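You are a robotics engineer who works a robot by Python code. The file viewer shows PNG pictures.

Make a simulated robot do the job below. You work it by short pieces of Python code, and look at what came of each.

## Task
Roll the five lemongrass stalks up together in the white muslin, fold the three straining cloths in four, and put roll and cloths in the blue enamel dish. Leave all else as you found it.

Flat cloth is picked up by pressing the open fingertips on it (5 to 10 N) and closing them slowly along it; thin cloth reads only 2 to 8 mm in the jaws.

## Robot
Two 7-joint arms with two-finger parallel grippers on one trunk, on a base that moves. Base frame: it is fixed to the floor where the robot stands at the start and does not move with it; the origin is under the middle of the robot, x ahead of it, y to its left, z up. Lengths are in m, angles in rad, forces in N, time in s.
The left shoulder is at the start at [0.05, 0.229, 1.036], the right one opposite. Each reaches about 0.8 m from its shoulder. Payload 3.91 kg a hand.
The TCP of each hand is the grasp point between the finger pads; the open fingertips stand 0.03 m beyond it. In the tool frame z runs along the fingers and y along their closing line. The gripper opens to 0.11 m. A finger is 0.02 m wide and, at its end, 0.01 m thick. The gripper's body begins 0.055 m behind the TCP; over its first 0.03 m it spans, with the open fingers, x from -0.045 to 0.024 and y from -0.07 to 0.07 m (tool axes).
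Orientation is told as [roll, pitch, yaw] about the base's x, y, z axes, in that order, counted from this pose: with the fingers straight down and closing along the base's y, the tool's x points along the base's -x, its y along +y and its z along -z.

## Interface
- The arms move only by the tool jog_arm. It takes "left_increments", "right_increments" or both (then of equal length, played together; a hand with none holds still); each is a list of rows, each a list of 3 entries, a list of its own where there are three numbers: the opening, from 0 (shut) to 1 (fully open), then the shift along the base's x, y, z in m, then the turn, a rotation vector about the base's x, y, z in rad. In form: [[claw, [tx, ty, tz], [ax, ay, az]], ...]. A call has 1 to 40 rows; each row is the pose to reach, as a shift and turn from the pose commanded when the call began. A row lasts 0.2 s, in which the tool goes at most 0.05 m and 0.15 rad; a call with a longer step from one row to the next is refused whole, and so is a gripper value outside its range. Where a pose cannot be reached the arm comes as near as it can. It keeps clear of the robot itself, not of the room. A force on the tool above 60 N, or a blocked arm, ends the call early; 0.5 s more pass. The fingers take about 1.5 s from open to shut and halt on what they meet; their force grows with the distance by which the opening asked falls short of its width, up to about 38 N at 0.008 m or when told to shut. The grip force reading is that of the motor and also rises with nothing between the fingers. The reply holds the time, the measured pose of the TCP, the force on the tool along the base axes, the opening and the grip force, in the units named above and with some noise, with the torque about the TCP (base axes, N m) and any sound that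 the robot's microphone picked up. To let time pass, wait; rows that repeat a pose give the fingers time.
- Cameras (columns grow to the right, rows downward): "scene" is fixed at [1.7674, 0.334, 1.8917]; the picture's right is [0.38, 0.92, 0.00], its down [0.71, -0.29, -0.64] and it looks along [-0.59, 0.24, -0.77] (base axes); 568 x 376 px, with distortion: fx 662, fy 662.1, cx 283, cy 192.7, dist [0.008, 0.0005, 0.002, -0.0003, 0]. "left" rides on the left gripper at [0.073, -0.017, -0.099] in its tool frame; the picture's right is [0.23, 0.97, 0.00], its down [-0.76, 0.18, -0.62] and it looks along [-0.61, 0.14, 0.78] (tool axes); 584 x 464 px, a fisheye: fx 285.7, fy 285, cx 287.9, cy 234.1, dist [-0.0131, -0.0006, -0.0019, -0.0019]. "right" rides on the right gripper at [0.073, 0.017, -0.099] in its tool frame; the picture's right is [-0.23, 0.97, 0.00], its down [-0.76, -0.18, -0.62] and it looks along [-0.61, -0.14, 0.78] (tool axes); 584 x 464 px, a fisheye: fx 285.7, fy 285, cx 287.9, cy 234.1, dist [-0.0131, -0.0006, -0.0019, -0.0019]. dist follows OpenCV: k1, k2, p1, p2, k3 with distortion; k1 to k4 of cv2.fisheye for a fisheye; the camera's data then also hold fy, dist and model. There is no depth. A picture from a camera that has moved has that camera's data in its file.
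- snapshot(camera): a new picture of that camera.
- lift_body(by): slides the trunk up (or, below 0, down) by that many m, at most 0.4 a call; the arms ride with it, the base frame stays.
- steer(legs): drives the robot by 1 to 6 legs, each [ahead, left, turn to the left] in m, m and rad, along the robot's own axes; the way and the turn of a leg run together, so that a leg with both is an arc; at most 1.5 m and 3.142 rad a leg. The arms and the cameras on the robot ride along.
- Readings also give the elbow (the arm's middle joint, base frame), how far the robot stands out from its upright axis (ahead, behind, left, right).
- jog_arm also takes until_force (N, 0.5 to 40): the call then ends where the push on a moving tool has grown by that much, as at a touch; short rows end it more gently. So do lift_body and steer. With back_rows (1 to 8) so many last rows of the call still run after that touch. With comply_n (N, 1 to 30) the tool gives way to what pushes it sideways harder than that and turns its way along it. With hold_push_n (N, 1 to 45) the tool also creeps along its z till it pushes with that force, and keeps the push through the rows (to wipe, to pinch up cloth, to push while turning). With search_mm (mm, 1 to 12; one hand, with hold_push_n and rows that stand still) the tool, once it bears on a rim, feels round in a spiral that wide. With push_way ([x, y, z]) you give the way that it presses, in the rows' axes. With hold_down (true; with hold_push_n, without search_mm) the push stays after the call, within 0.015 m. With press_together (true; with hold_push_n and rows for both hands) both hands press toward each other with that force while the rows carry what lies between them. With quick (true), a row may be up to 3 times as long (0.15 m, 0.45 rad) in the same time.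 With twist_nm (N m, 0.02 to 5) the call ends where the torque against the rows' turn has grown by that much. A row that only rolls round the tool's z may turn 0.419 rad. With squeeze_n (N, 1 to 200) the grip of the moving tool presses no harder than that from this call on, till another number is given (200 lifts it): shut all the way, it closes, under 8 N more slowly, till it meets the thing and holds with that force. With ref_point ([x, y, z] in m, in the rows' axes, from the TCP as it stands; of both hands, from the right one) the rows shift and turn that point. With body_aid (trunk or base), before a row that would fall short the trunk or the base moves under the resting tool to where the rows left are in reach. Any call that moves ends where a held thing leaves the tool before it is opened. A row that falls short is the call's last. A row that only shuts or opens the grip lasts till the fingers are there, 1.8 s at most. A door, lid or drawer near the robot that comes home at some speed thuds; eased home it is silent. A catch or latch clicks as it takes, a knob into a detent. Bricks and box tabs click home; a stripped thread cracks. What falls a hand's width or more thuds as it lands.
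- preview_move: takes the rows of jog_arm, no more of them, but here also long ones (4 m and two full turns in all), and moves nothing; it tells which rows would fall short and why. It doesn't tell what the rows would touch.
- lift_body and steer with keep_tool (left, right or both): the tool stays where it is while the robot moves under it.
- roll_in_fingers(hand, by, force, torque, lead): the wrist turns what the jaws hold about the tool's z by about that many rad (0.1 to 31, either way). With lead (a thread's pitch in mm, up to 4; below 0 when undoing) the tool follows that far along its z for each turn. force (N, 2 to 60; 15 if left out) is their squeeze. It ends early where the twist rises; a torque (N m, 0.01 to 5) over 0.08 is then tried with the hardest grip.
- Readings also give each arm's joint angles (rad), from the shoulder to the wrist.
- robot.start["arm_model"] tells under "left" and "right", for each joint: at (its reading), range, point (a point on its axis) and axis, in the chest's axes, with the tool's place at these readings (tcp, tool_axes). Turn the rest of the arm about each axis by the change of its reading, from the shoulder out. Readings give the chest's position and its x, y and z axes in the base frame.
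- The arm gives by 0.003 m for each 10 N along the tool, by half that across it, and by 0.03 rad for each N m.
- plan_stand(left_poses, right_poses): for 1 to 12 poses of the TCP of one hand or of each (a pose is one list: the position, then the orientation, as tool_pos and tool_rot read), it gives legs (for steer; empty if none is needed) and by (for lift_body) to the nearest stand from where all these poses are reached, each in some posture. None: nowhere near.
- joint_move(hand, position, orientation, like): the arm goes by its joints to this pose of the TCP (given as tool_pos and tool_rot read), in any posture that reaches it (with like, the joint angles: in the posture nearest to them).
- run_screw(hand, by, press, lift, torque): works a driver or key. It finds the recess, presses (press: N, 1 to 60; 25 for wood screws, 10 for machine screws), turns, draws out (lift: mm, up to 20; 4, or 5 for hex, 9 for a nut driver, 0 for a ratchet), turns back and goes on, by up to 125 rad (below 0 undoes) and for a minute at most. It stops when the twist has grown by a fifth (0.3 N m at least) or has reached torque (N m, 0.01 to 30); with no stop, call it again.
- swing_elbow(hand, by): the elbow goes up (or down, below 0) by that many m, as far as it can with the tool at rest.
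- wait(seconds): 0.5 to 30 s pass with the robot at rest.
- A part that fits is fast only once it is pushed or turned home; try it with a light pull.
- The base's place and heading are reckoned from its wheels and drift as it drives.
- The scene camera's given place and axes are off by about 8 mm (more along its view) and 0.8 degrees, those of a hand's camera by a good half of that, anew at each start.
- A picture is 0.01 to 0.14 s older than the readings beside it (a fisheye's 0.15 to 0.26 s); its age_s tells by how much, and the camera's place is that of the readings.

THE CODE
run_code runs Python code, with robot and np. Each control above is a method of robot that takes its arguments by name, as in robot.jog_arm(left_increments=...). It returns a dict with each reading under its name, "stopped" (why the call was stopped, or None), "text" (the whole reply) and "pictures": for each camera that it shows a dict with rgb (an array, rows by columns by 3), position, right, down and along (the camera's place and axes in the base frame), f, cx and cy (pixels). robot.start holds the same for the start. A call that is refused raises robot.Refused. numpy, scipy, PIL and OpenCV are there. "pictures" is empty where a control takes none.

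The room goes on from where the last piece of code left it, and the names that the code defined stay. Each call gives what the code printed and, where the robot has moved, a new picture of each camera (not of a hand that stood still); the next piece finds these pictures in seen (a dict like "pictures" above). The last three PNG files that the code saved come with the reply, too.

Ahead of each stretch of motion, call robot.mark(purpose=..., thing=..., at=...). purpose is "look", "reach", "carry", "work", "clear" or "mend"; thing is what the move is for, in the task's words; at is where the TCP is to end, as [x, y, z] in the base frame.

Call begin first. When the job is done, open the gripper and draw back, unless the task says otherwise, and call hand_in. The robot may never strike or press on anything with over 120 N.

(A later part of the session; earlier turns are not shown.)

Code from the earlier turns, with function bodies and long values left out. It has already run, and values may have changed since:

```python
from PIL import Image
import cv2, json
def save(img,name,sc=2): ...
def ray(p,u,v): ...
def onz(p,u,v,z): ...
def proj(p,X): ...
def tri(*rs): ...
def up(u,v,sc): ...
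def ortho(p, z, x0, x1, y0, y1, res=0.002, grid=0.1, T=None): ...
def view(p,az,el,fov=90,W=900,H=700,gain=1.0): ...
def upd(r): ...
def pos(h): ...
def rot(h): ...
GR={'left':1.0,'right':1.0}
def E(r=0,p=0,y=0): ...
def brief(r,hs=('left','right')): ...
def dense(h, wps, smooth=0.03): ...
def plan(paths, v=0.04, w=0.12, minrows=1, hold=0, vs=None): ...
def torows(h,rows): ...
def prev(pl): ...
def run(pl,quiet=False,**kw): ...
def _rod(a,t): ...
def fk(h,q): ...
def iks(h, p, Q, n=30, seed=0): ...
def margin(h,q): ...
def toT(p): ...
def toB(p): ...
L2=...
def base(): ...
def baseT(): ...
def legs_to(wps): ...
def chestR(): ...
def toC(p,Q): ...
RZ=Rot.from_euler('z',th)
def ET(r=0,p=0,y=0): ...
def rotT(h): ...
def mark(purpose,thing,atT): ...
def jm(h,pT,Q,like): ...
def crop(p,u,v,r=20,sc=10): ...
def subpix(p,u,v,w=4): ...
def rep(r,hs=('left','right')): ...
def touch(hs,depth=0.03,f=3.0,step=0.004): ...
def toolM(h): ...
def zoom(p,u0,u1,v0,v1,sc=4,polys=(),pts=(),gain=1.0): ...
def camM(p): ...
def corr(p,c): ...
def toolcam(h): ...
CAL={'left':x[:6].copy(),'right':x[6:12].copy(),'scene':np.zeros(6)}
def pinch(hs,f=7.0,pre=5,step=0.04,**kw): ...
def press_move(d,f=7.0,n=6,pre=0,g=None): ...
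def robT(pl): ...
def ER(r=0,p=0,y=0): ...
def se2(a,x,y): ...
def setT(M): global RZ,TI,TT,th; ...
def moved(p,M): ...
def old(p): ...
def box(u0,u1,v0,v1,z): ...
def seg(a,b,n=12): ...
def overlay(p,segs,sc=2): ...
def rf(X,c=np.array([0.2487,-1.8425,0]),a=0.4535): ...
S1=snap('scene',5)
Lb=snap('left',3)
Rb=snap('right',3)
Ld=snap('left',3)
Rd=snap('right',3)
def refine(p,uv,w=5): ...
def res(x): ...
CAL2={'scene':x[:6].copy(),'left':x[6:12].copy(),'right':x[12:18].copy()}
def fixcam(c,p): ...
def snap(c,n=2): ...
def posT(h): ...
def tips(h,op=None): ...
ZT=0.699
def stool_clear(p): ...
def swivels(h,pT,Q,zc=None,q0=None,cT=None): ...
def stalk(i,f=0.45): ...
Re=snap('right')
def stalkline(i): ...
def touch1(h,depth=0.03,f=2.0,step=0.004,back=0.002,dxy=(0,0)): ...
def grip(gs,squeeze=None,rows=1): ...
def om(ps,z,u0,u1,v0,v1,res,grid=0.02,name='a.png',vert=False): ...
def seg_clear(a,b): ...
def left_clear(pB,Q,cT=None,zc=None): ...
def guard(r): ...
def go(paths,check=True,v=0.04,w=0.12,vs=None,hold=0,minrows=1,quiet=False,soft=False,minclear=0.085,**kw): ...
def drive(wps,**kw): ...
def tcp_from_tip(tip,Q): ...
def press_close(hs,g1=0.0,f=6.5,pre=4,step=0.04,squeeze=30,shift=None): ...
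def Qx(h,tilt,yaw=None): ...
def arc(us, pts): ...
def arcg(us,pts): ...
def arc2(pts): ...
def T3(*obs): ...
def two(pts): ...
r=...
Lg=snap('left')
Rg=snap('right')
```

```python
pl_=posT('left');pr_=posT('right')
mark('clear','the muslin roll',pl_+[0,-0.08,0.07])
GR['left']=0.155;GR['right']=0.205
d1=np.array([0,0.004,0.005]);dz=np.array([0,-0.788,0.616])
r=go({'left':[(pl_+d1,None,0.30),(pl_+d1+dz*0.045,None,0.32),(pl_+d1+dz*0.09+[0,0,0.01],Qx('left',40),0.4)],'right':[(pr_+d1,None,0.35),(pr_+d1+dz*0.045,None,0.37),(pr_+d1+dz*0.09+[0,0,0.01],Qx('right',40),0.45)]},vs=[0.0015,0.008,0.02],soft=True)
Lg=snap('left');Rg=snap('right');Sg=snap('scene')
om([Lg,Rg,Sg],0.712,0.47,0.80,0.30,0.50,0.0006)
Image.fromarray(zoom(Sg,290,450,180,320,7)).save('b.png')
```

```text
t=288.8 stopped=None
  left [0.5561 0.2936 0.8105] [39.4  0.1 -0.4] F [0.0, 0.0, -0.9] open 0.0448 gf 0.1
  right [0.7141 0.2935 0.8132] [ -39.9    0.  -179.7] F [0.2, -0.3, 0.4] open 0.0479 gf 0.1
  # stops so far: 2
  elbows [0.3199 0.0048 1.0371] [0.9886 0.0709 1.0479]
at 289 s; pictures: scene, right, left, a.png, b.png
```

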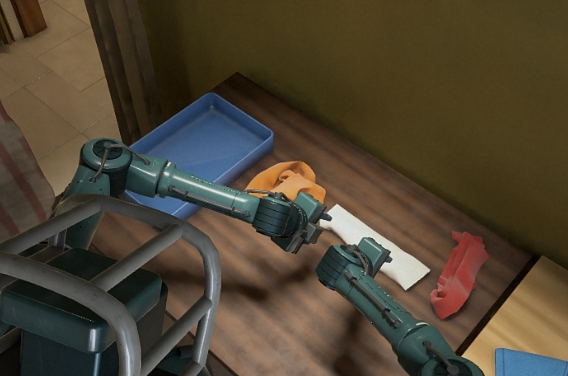

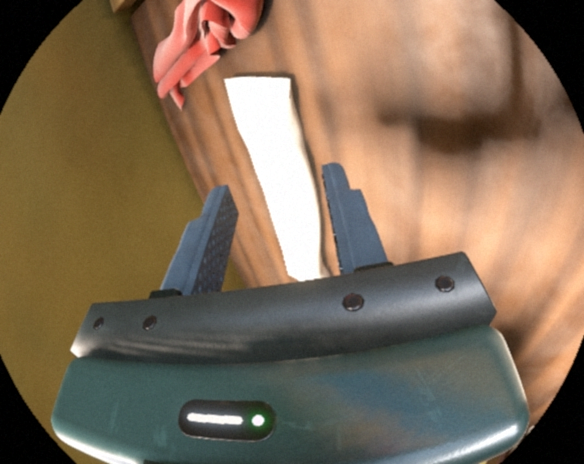

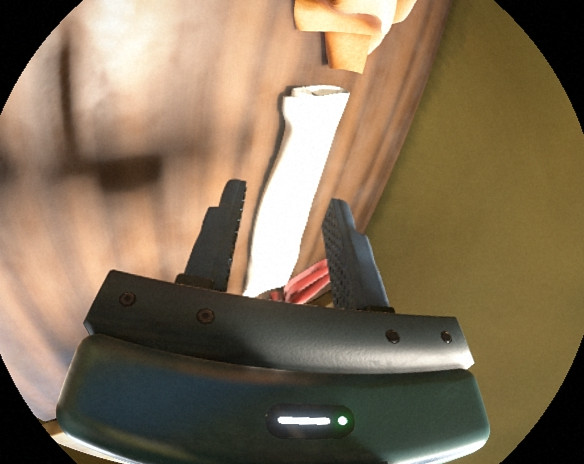

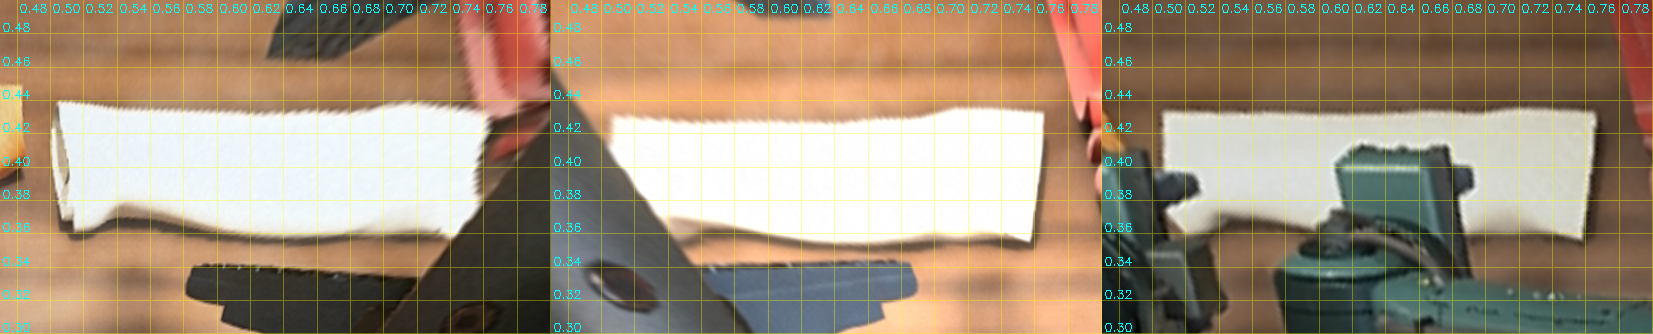

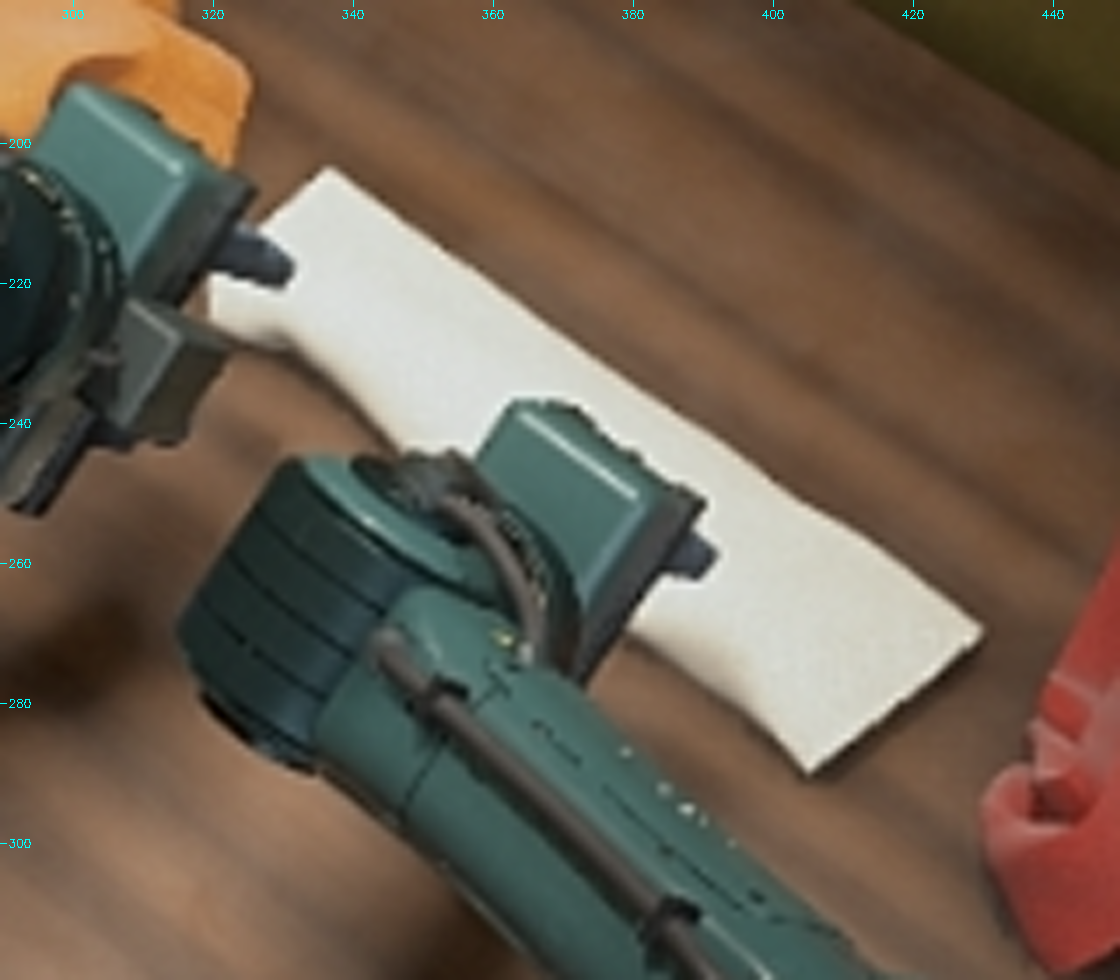

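```python
def cutout(p,cT,half=0.13,size=520,gain=1.0):
    # a virtual pinhole view aimed at a table point
    c=toB(np.array(cT));o=np.array(p['position']);f=c-o;d=np.linalg.norm(f);f/=d
    upv=np.array([0,0,1.]) if abs(f[2])<0.97 else RZ.apply([0,1,0])
    r_=np.cross(f,upv);r_/=np.linalg.norm(r_);dn=np.cross(f,r_)
    F=size/2/(half/d)
    q={'position':o,'right':r_,'down':dn,'along':f,'f':F,'fy':F,'cx':size/2,'cy':size/2,'dist':np.zeros(5),'model':'radial'}
    U,V=np.meshgrid(np.arange(size)-size/2,np.arange(size)-size/2)
    uv=proj(p,o+f*F+U[...,None]*r_+V[...,None]*dn).astype(np.float32)
    im=cv2.remap(p['rgb'],uv[...,0],uv[...,1],cv2.INTER_CUBIC)
    if gain!=1: im=(255*(im/255.)**(1/gain)).astype(np.uint8)
    q['rgb']=im; return q
def sheet(qs,name='a.png',cols=3,grid=True):
    ims=[]
    for q in qs:
        im=q['rgb'].copy()
        if grid:
            for t in range(0,im.shape[0],50):
                cv2.line(im,(t,0),(t,6),(0,255,255),1);cv2.line(im,(0,t),(6,t),(0,255,255),1)
                if t%100==0 and t: cv2.putText(im,str(t),(t-12,18),0,.38,(0,255,255),1);cv2.putText(im,str(t),(8,t+4),0,.38,(0,255,255),1)
        ims.append(im)
    while len(ims)%cols: ims.append(np.zeros_like(ims[0]))
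    Image.fromarray(np.vstack([np.hstack(ims[i:i+cols]) for i in range(0,len(ims),cols)])).save(name)
S1f=corr(S1,CAL2['scene'])
L2o=old(corr(L2,CAL['left']))
sheet([cutout(p,[0.40,0.385,0.715]) for p in(S1f,Ld,Lb,L2o,Lg,Rb)],'a.png')
sheet([cutout(p,[0.81,0.46,0.715],gain=1.2) for p in(S1f,Ld,Rd,Rb,Re,Rg)],'b.png')
```

```text
at 289 s; pictures: a.png, b.png
```

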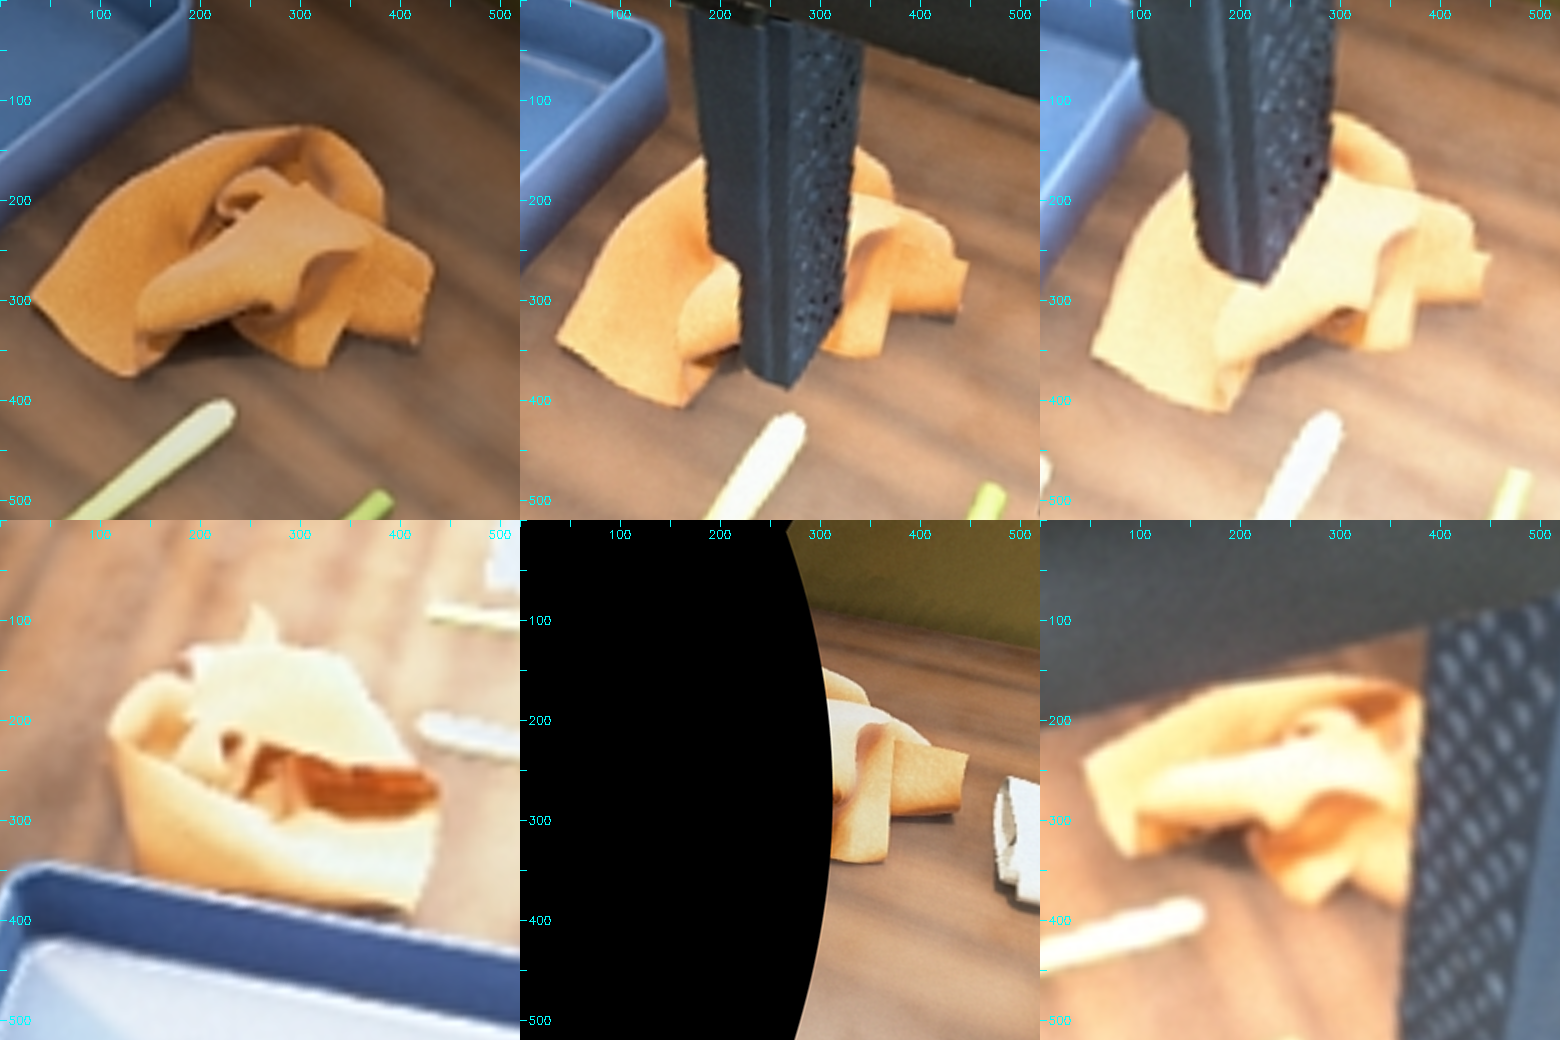

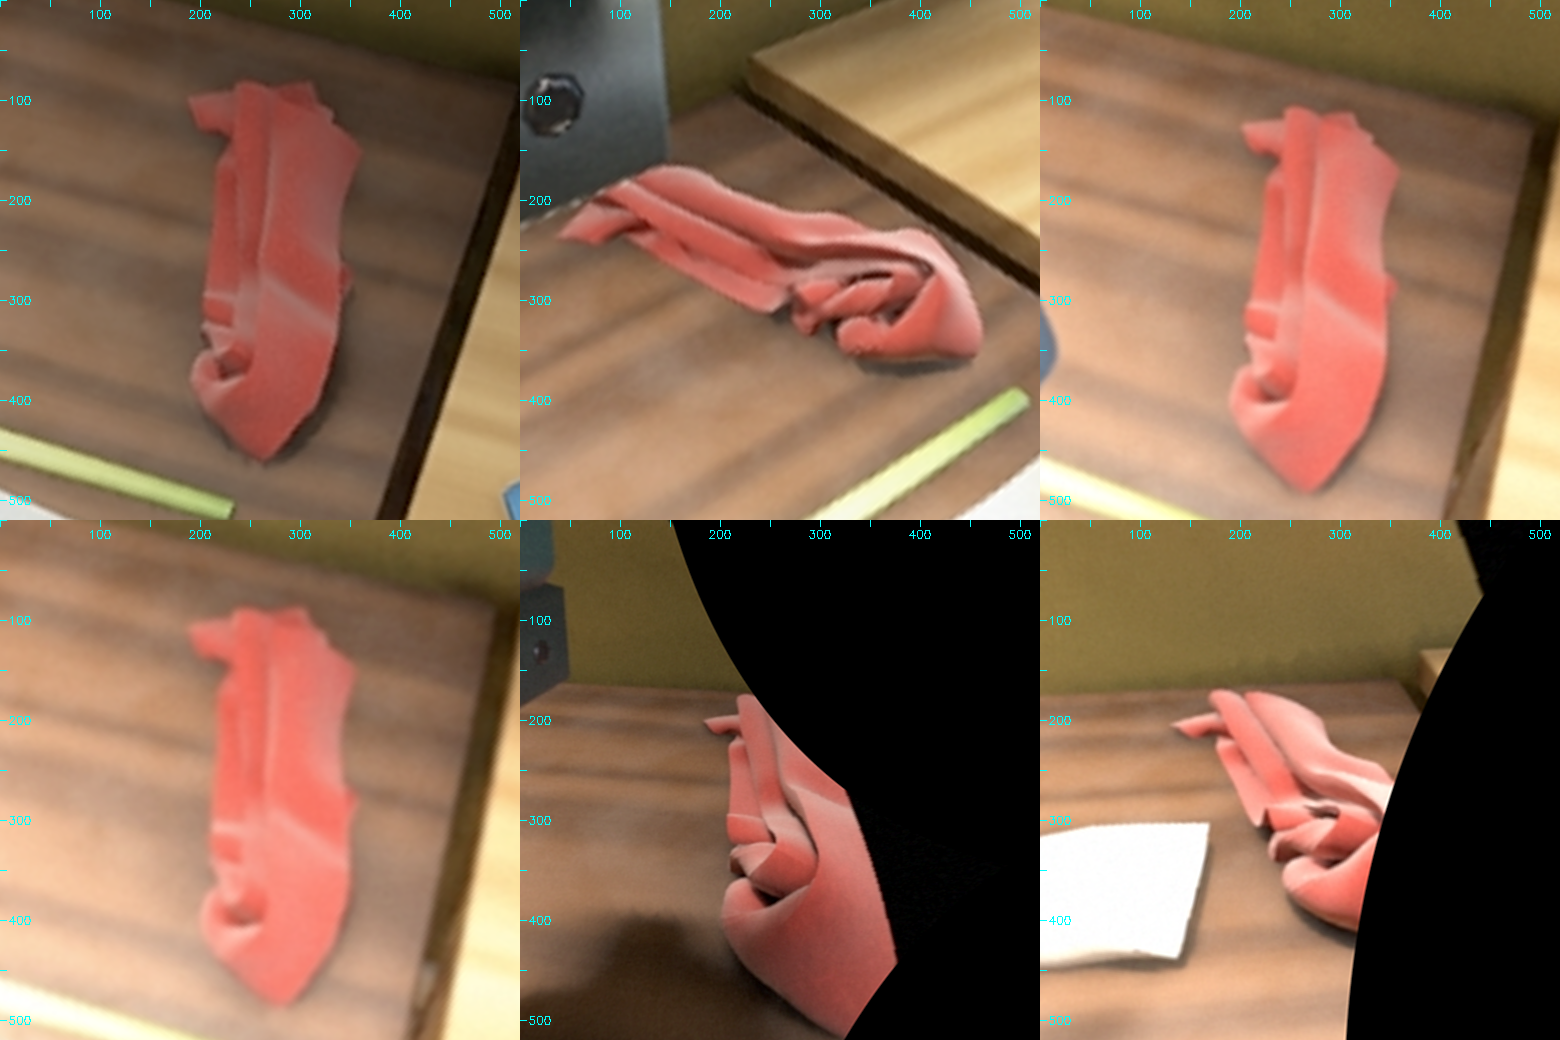

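```python
import time
S=snap('scene',6); L=snap('left',4); R=snap('right',4)
Image.fromarray(cv2.resize(S['rgb'],None,fx=2,fy=2,interpolation=cv2.INTER_CUBIC)).save('a.png')
Image.fromarray(np.hstack([L['rgb'],R['rgb']])).save('b.png')
om([S],ZT+0.01,-0.05,1.0,-0.05,0.65,0.001,0.05,'c.png')
print(posT('left'),posT('right'),baseT())
```

```text
[0.5561 0.2936 0.8105] [0.7141 0.2935 0.8132] (array([ 0.736 , -0.2811]), np.float64(90.27629184380281))
at 289 s; pictures: a.png, b.png, c.png
```

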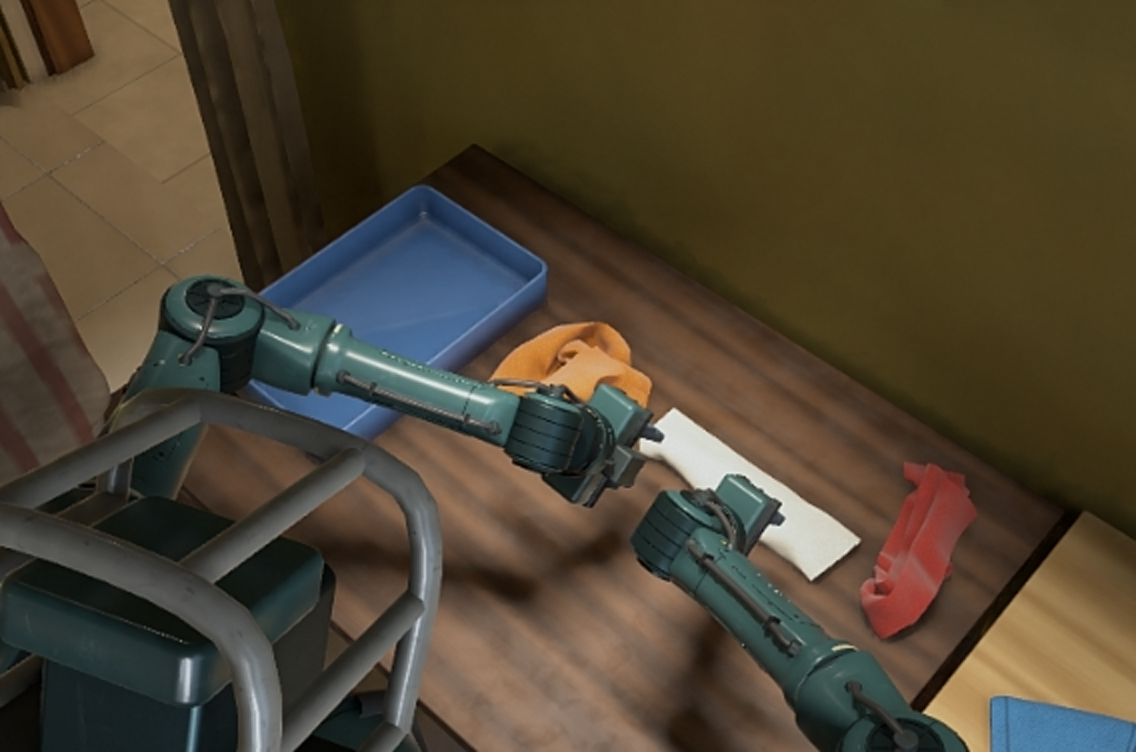

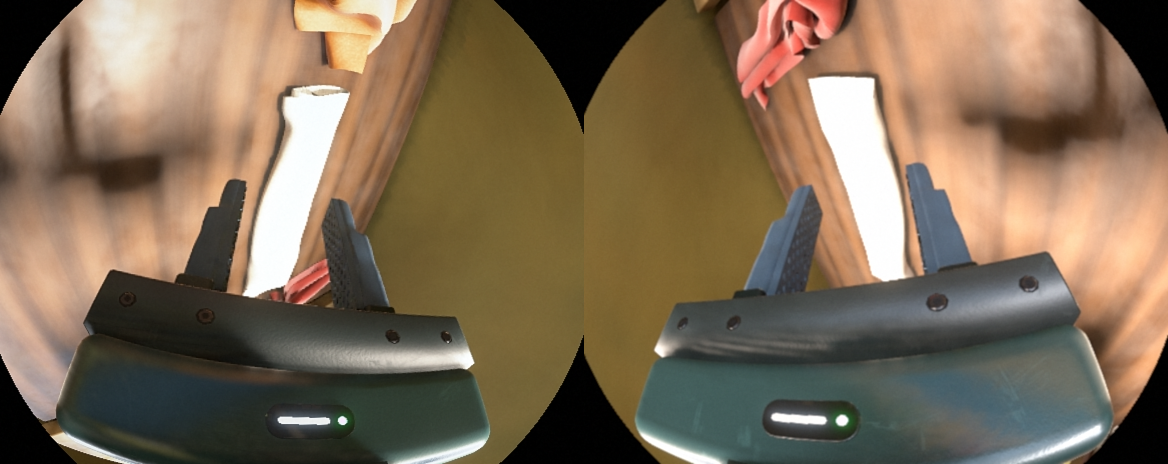

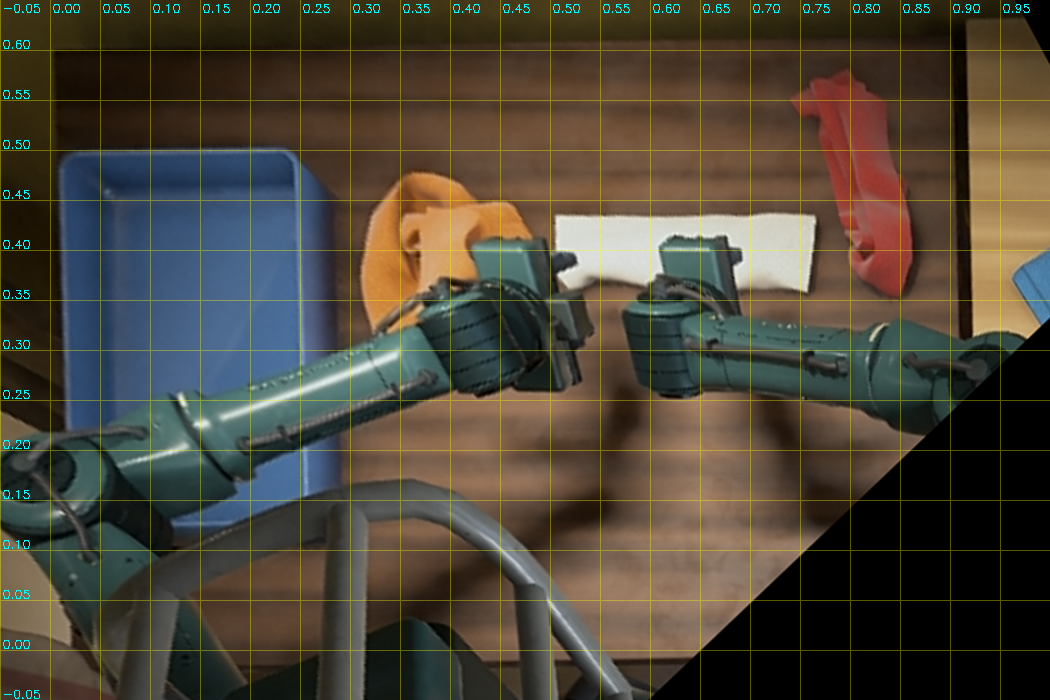

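```python
qs=[]
for nm in ['S1f','Ld','Lb','Lg','Sg']:
    qs.append(cutout(globals()[nm],[0.40,0.385,ZT+0.02],0.14,480,1.0))
qs.append(cutout(L,[0.40,0.385,ZT+0.02],0.14,480,1.0))
sheet(qs,'a.png',3)
qs=[]
for nm in ['S1f','Rd','Rb','Rg','Lg']:
    qs.append(cutout(globals()[nm],[0.81,0.46,ZT+0.02],0.15,480,1.0))
qs.append(cutout(R,[0.81,0.46,ZT+0.02],0.15,480,1.0))
sheet(qs,'b.png',3)
Image.fromarray(cv2.resize(robot.start['pictures']['scene']['rgb'],None,fx=2,fy=2,interpolation=cv2.INTER_CUBIC)).save('c.png')
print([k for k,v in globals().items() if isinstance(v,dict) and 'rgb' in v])
```

```text
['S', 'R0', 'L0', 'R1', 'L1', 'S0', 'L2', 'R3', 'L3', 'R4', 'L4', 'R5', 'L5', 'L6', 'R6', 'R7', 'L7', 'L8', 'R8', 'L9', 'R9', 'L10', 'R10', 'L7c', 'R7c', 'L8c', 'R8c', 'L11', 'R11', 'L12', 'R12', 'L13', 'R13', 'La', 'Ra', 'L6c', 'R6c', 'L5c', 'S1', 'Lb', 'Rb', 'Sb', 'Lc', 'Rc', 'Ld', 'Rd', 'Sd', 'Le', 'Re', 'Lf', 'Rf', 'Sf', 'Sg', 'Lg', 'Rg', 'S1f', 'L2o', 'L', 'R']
at 289 s; pictures: a.png, b.png, c.png
```

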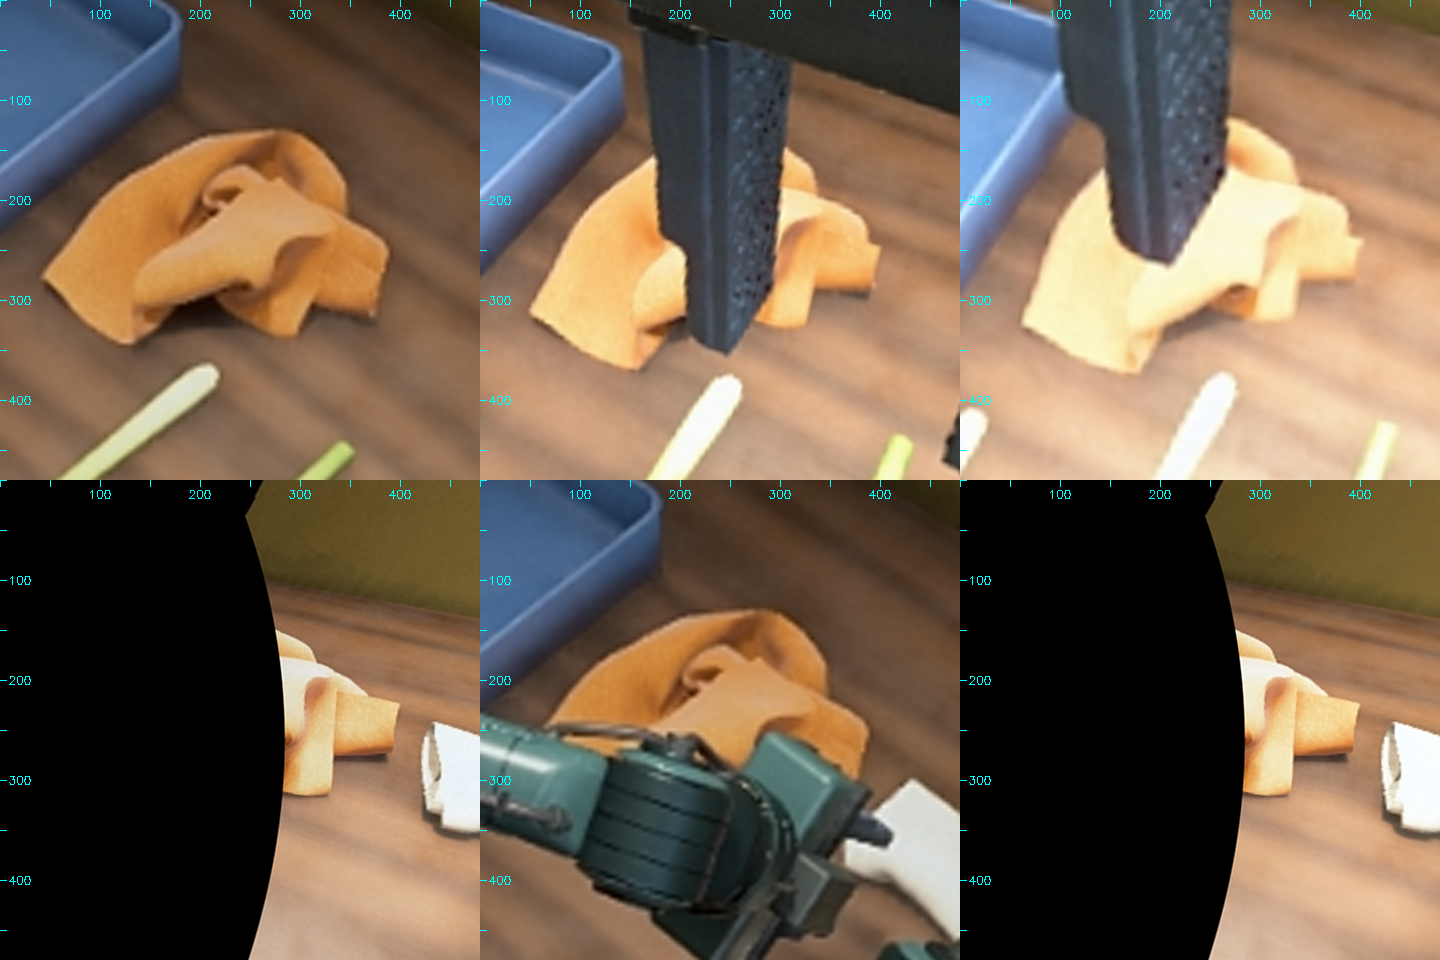

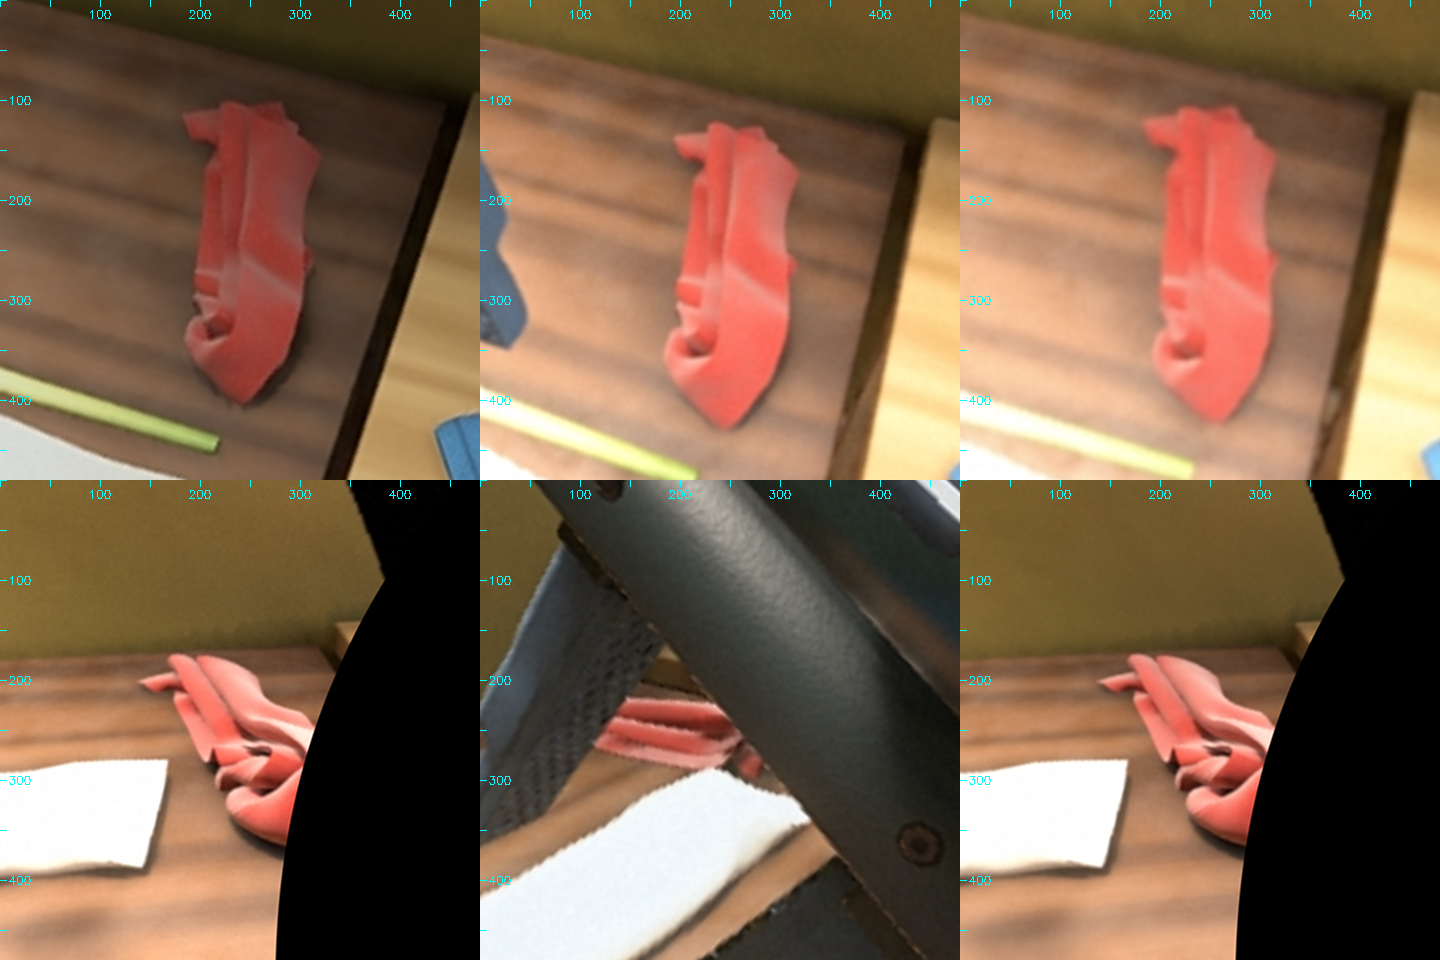

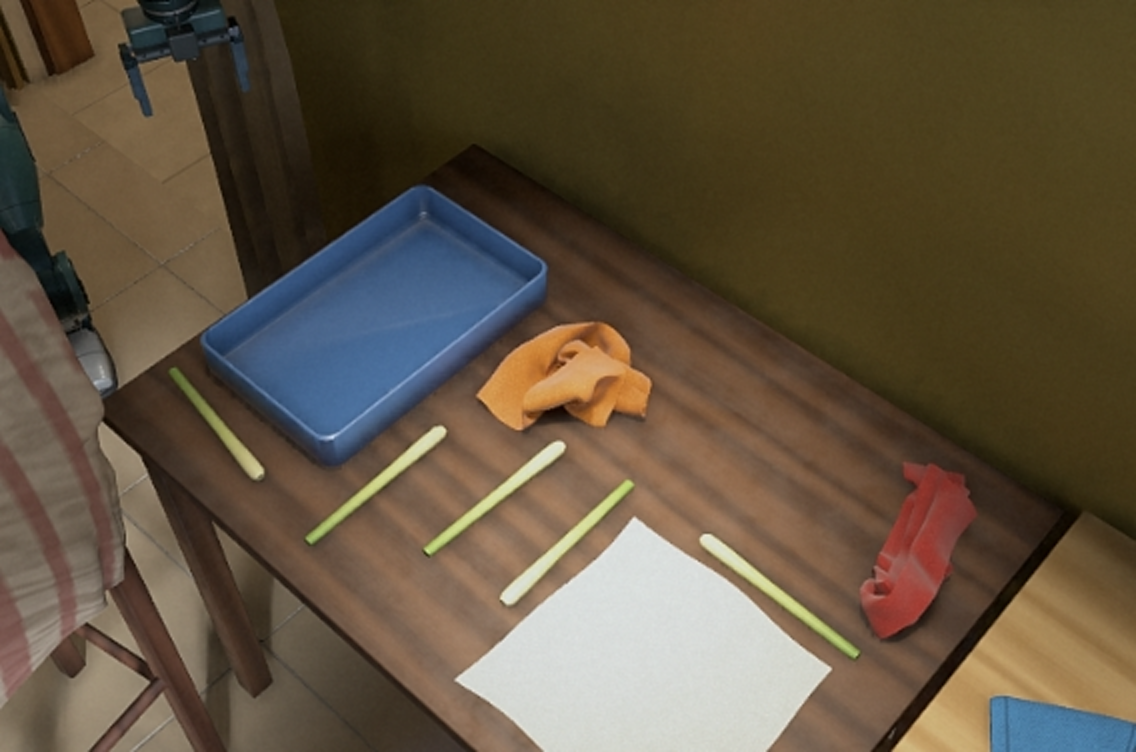

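```python
def tile(names,name,cols=3):
    ims=[]
    for n in names:
        im=globals()[n]['rgb'].copy()
        if im.shape[0]!=464: im=cv2.resize(im,(584,464))
        cv2.putText(im,n,(5,20),0,.7,(255,255,0),2); ims.append(im)
    while len(ims)%cols: ims.append(np.zeros_like(ims[0]))
    Image.fromarray(np.vstack([np.hstack(ims[i:i+cols]) for i in range(0,len(ims),cols)])).save(name)
tile(['L0','R0','L1','R1','L2','R3','L3','R4','L4'],'a.png')
tile(['L5','R5','L6','R6','L7','R7','L8','R8','L9'],'b.png')
tile(['R9','L10','R10','L11','R11','L12','R12','L13','R13'],'c.png')
```

```text
at 289 s; pictures: a.png, b.png, c.png
```

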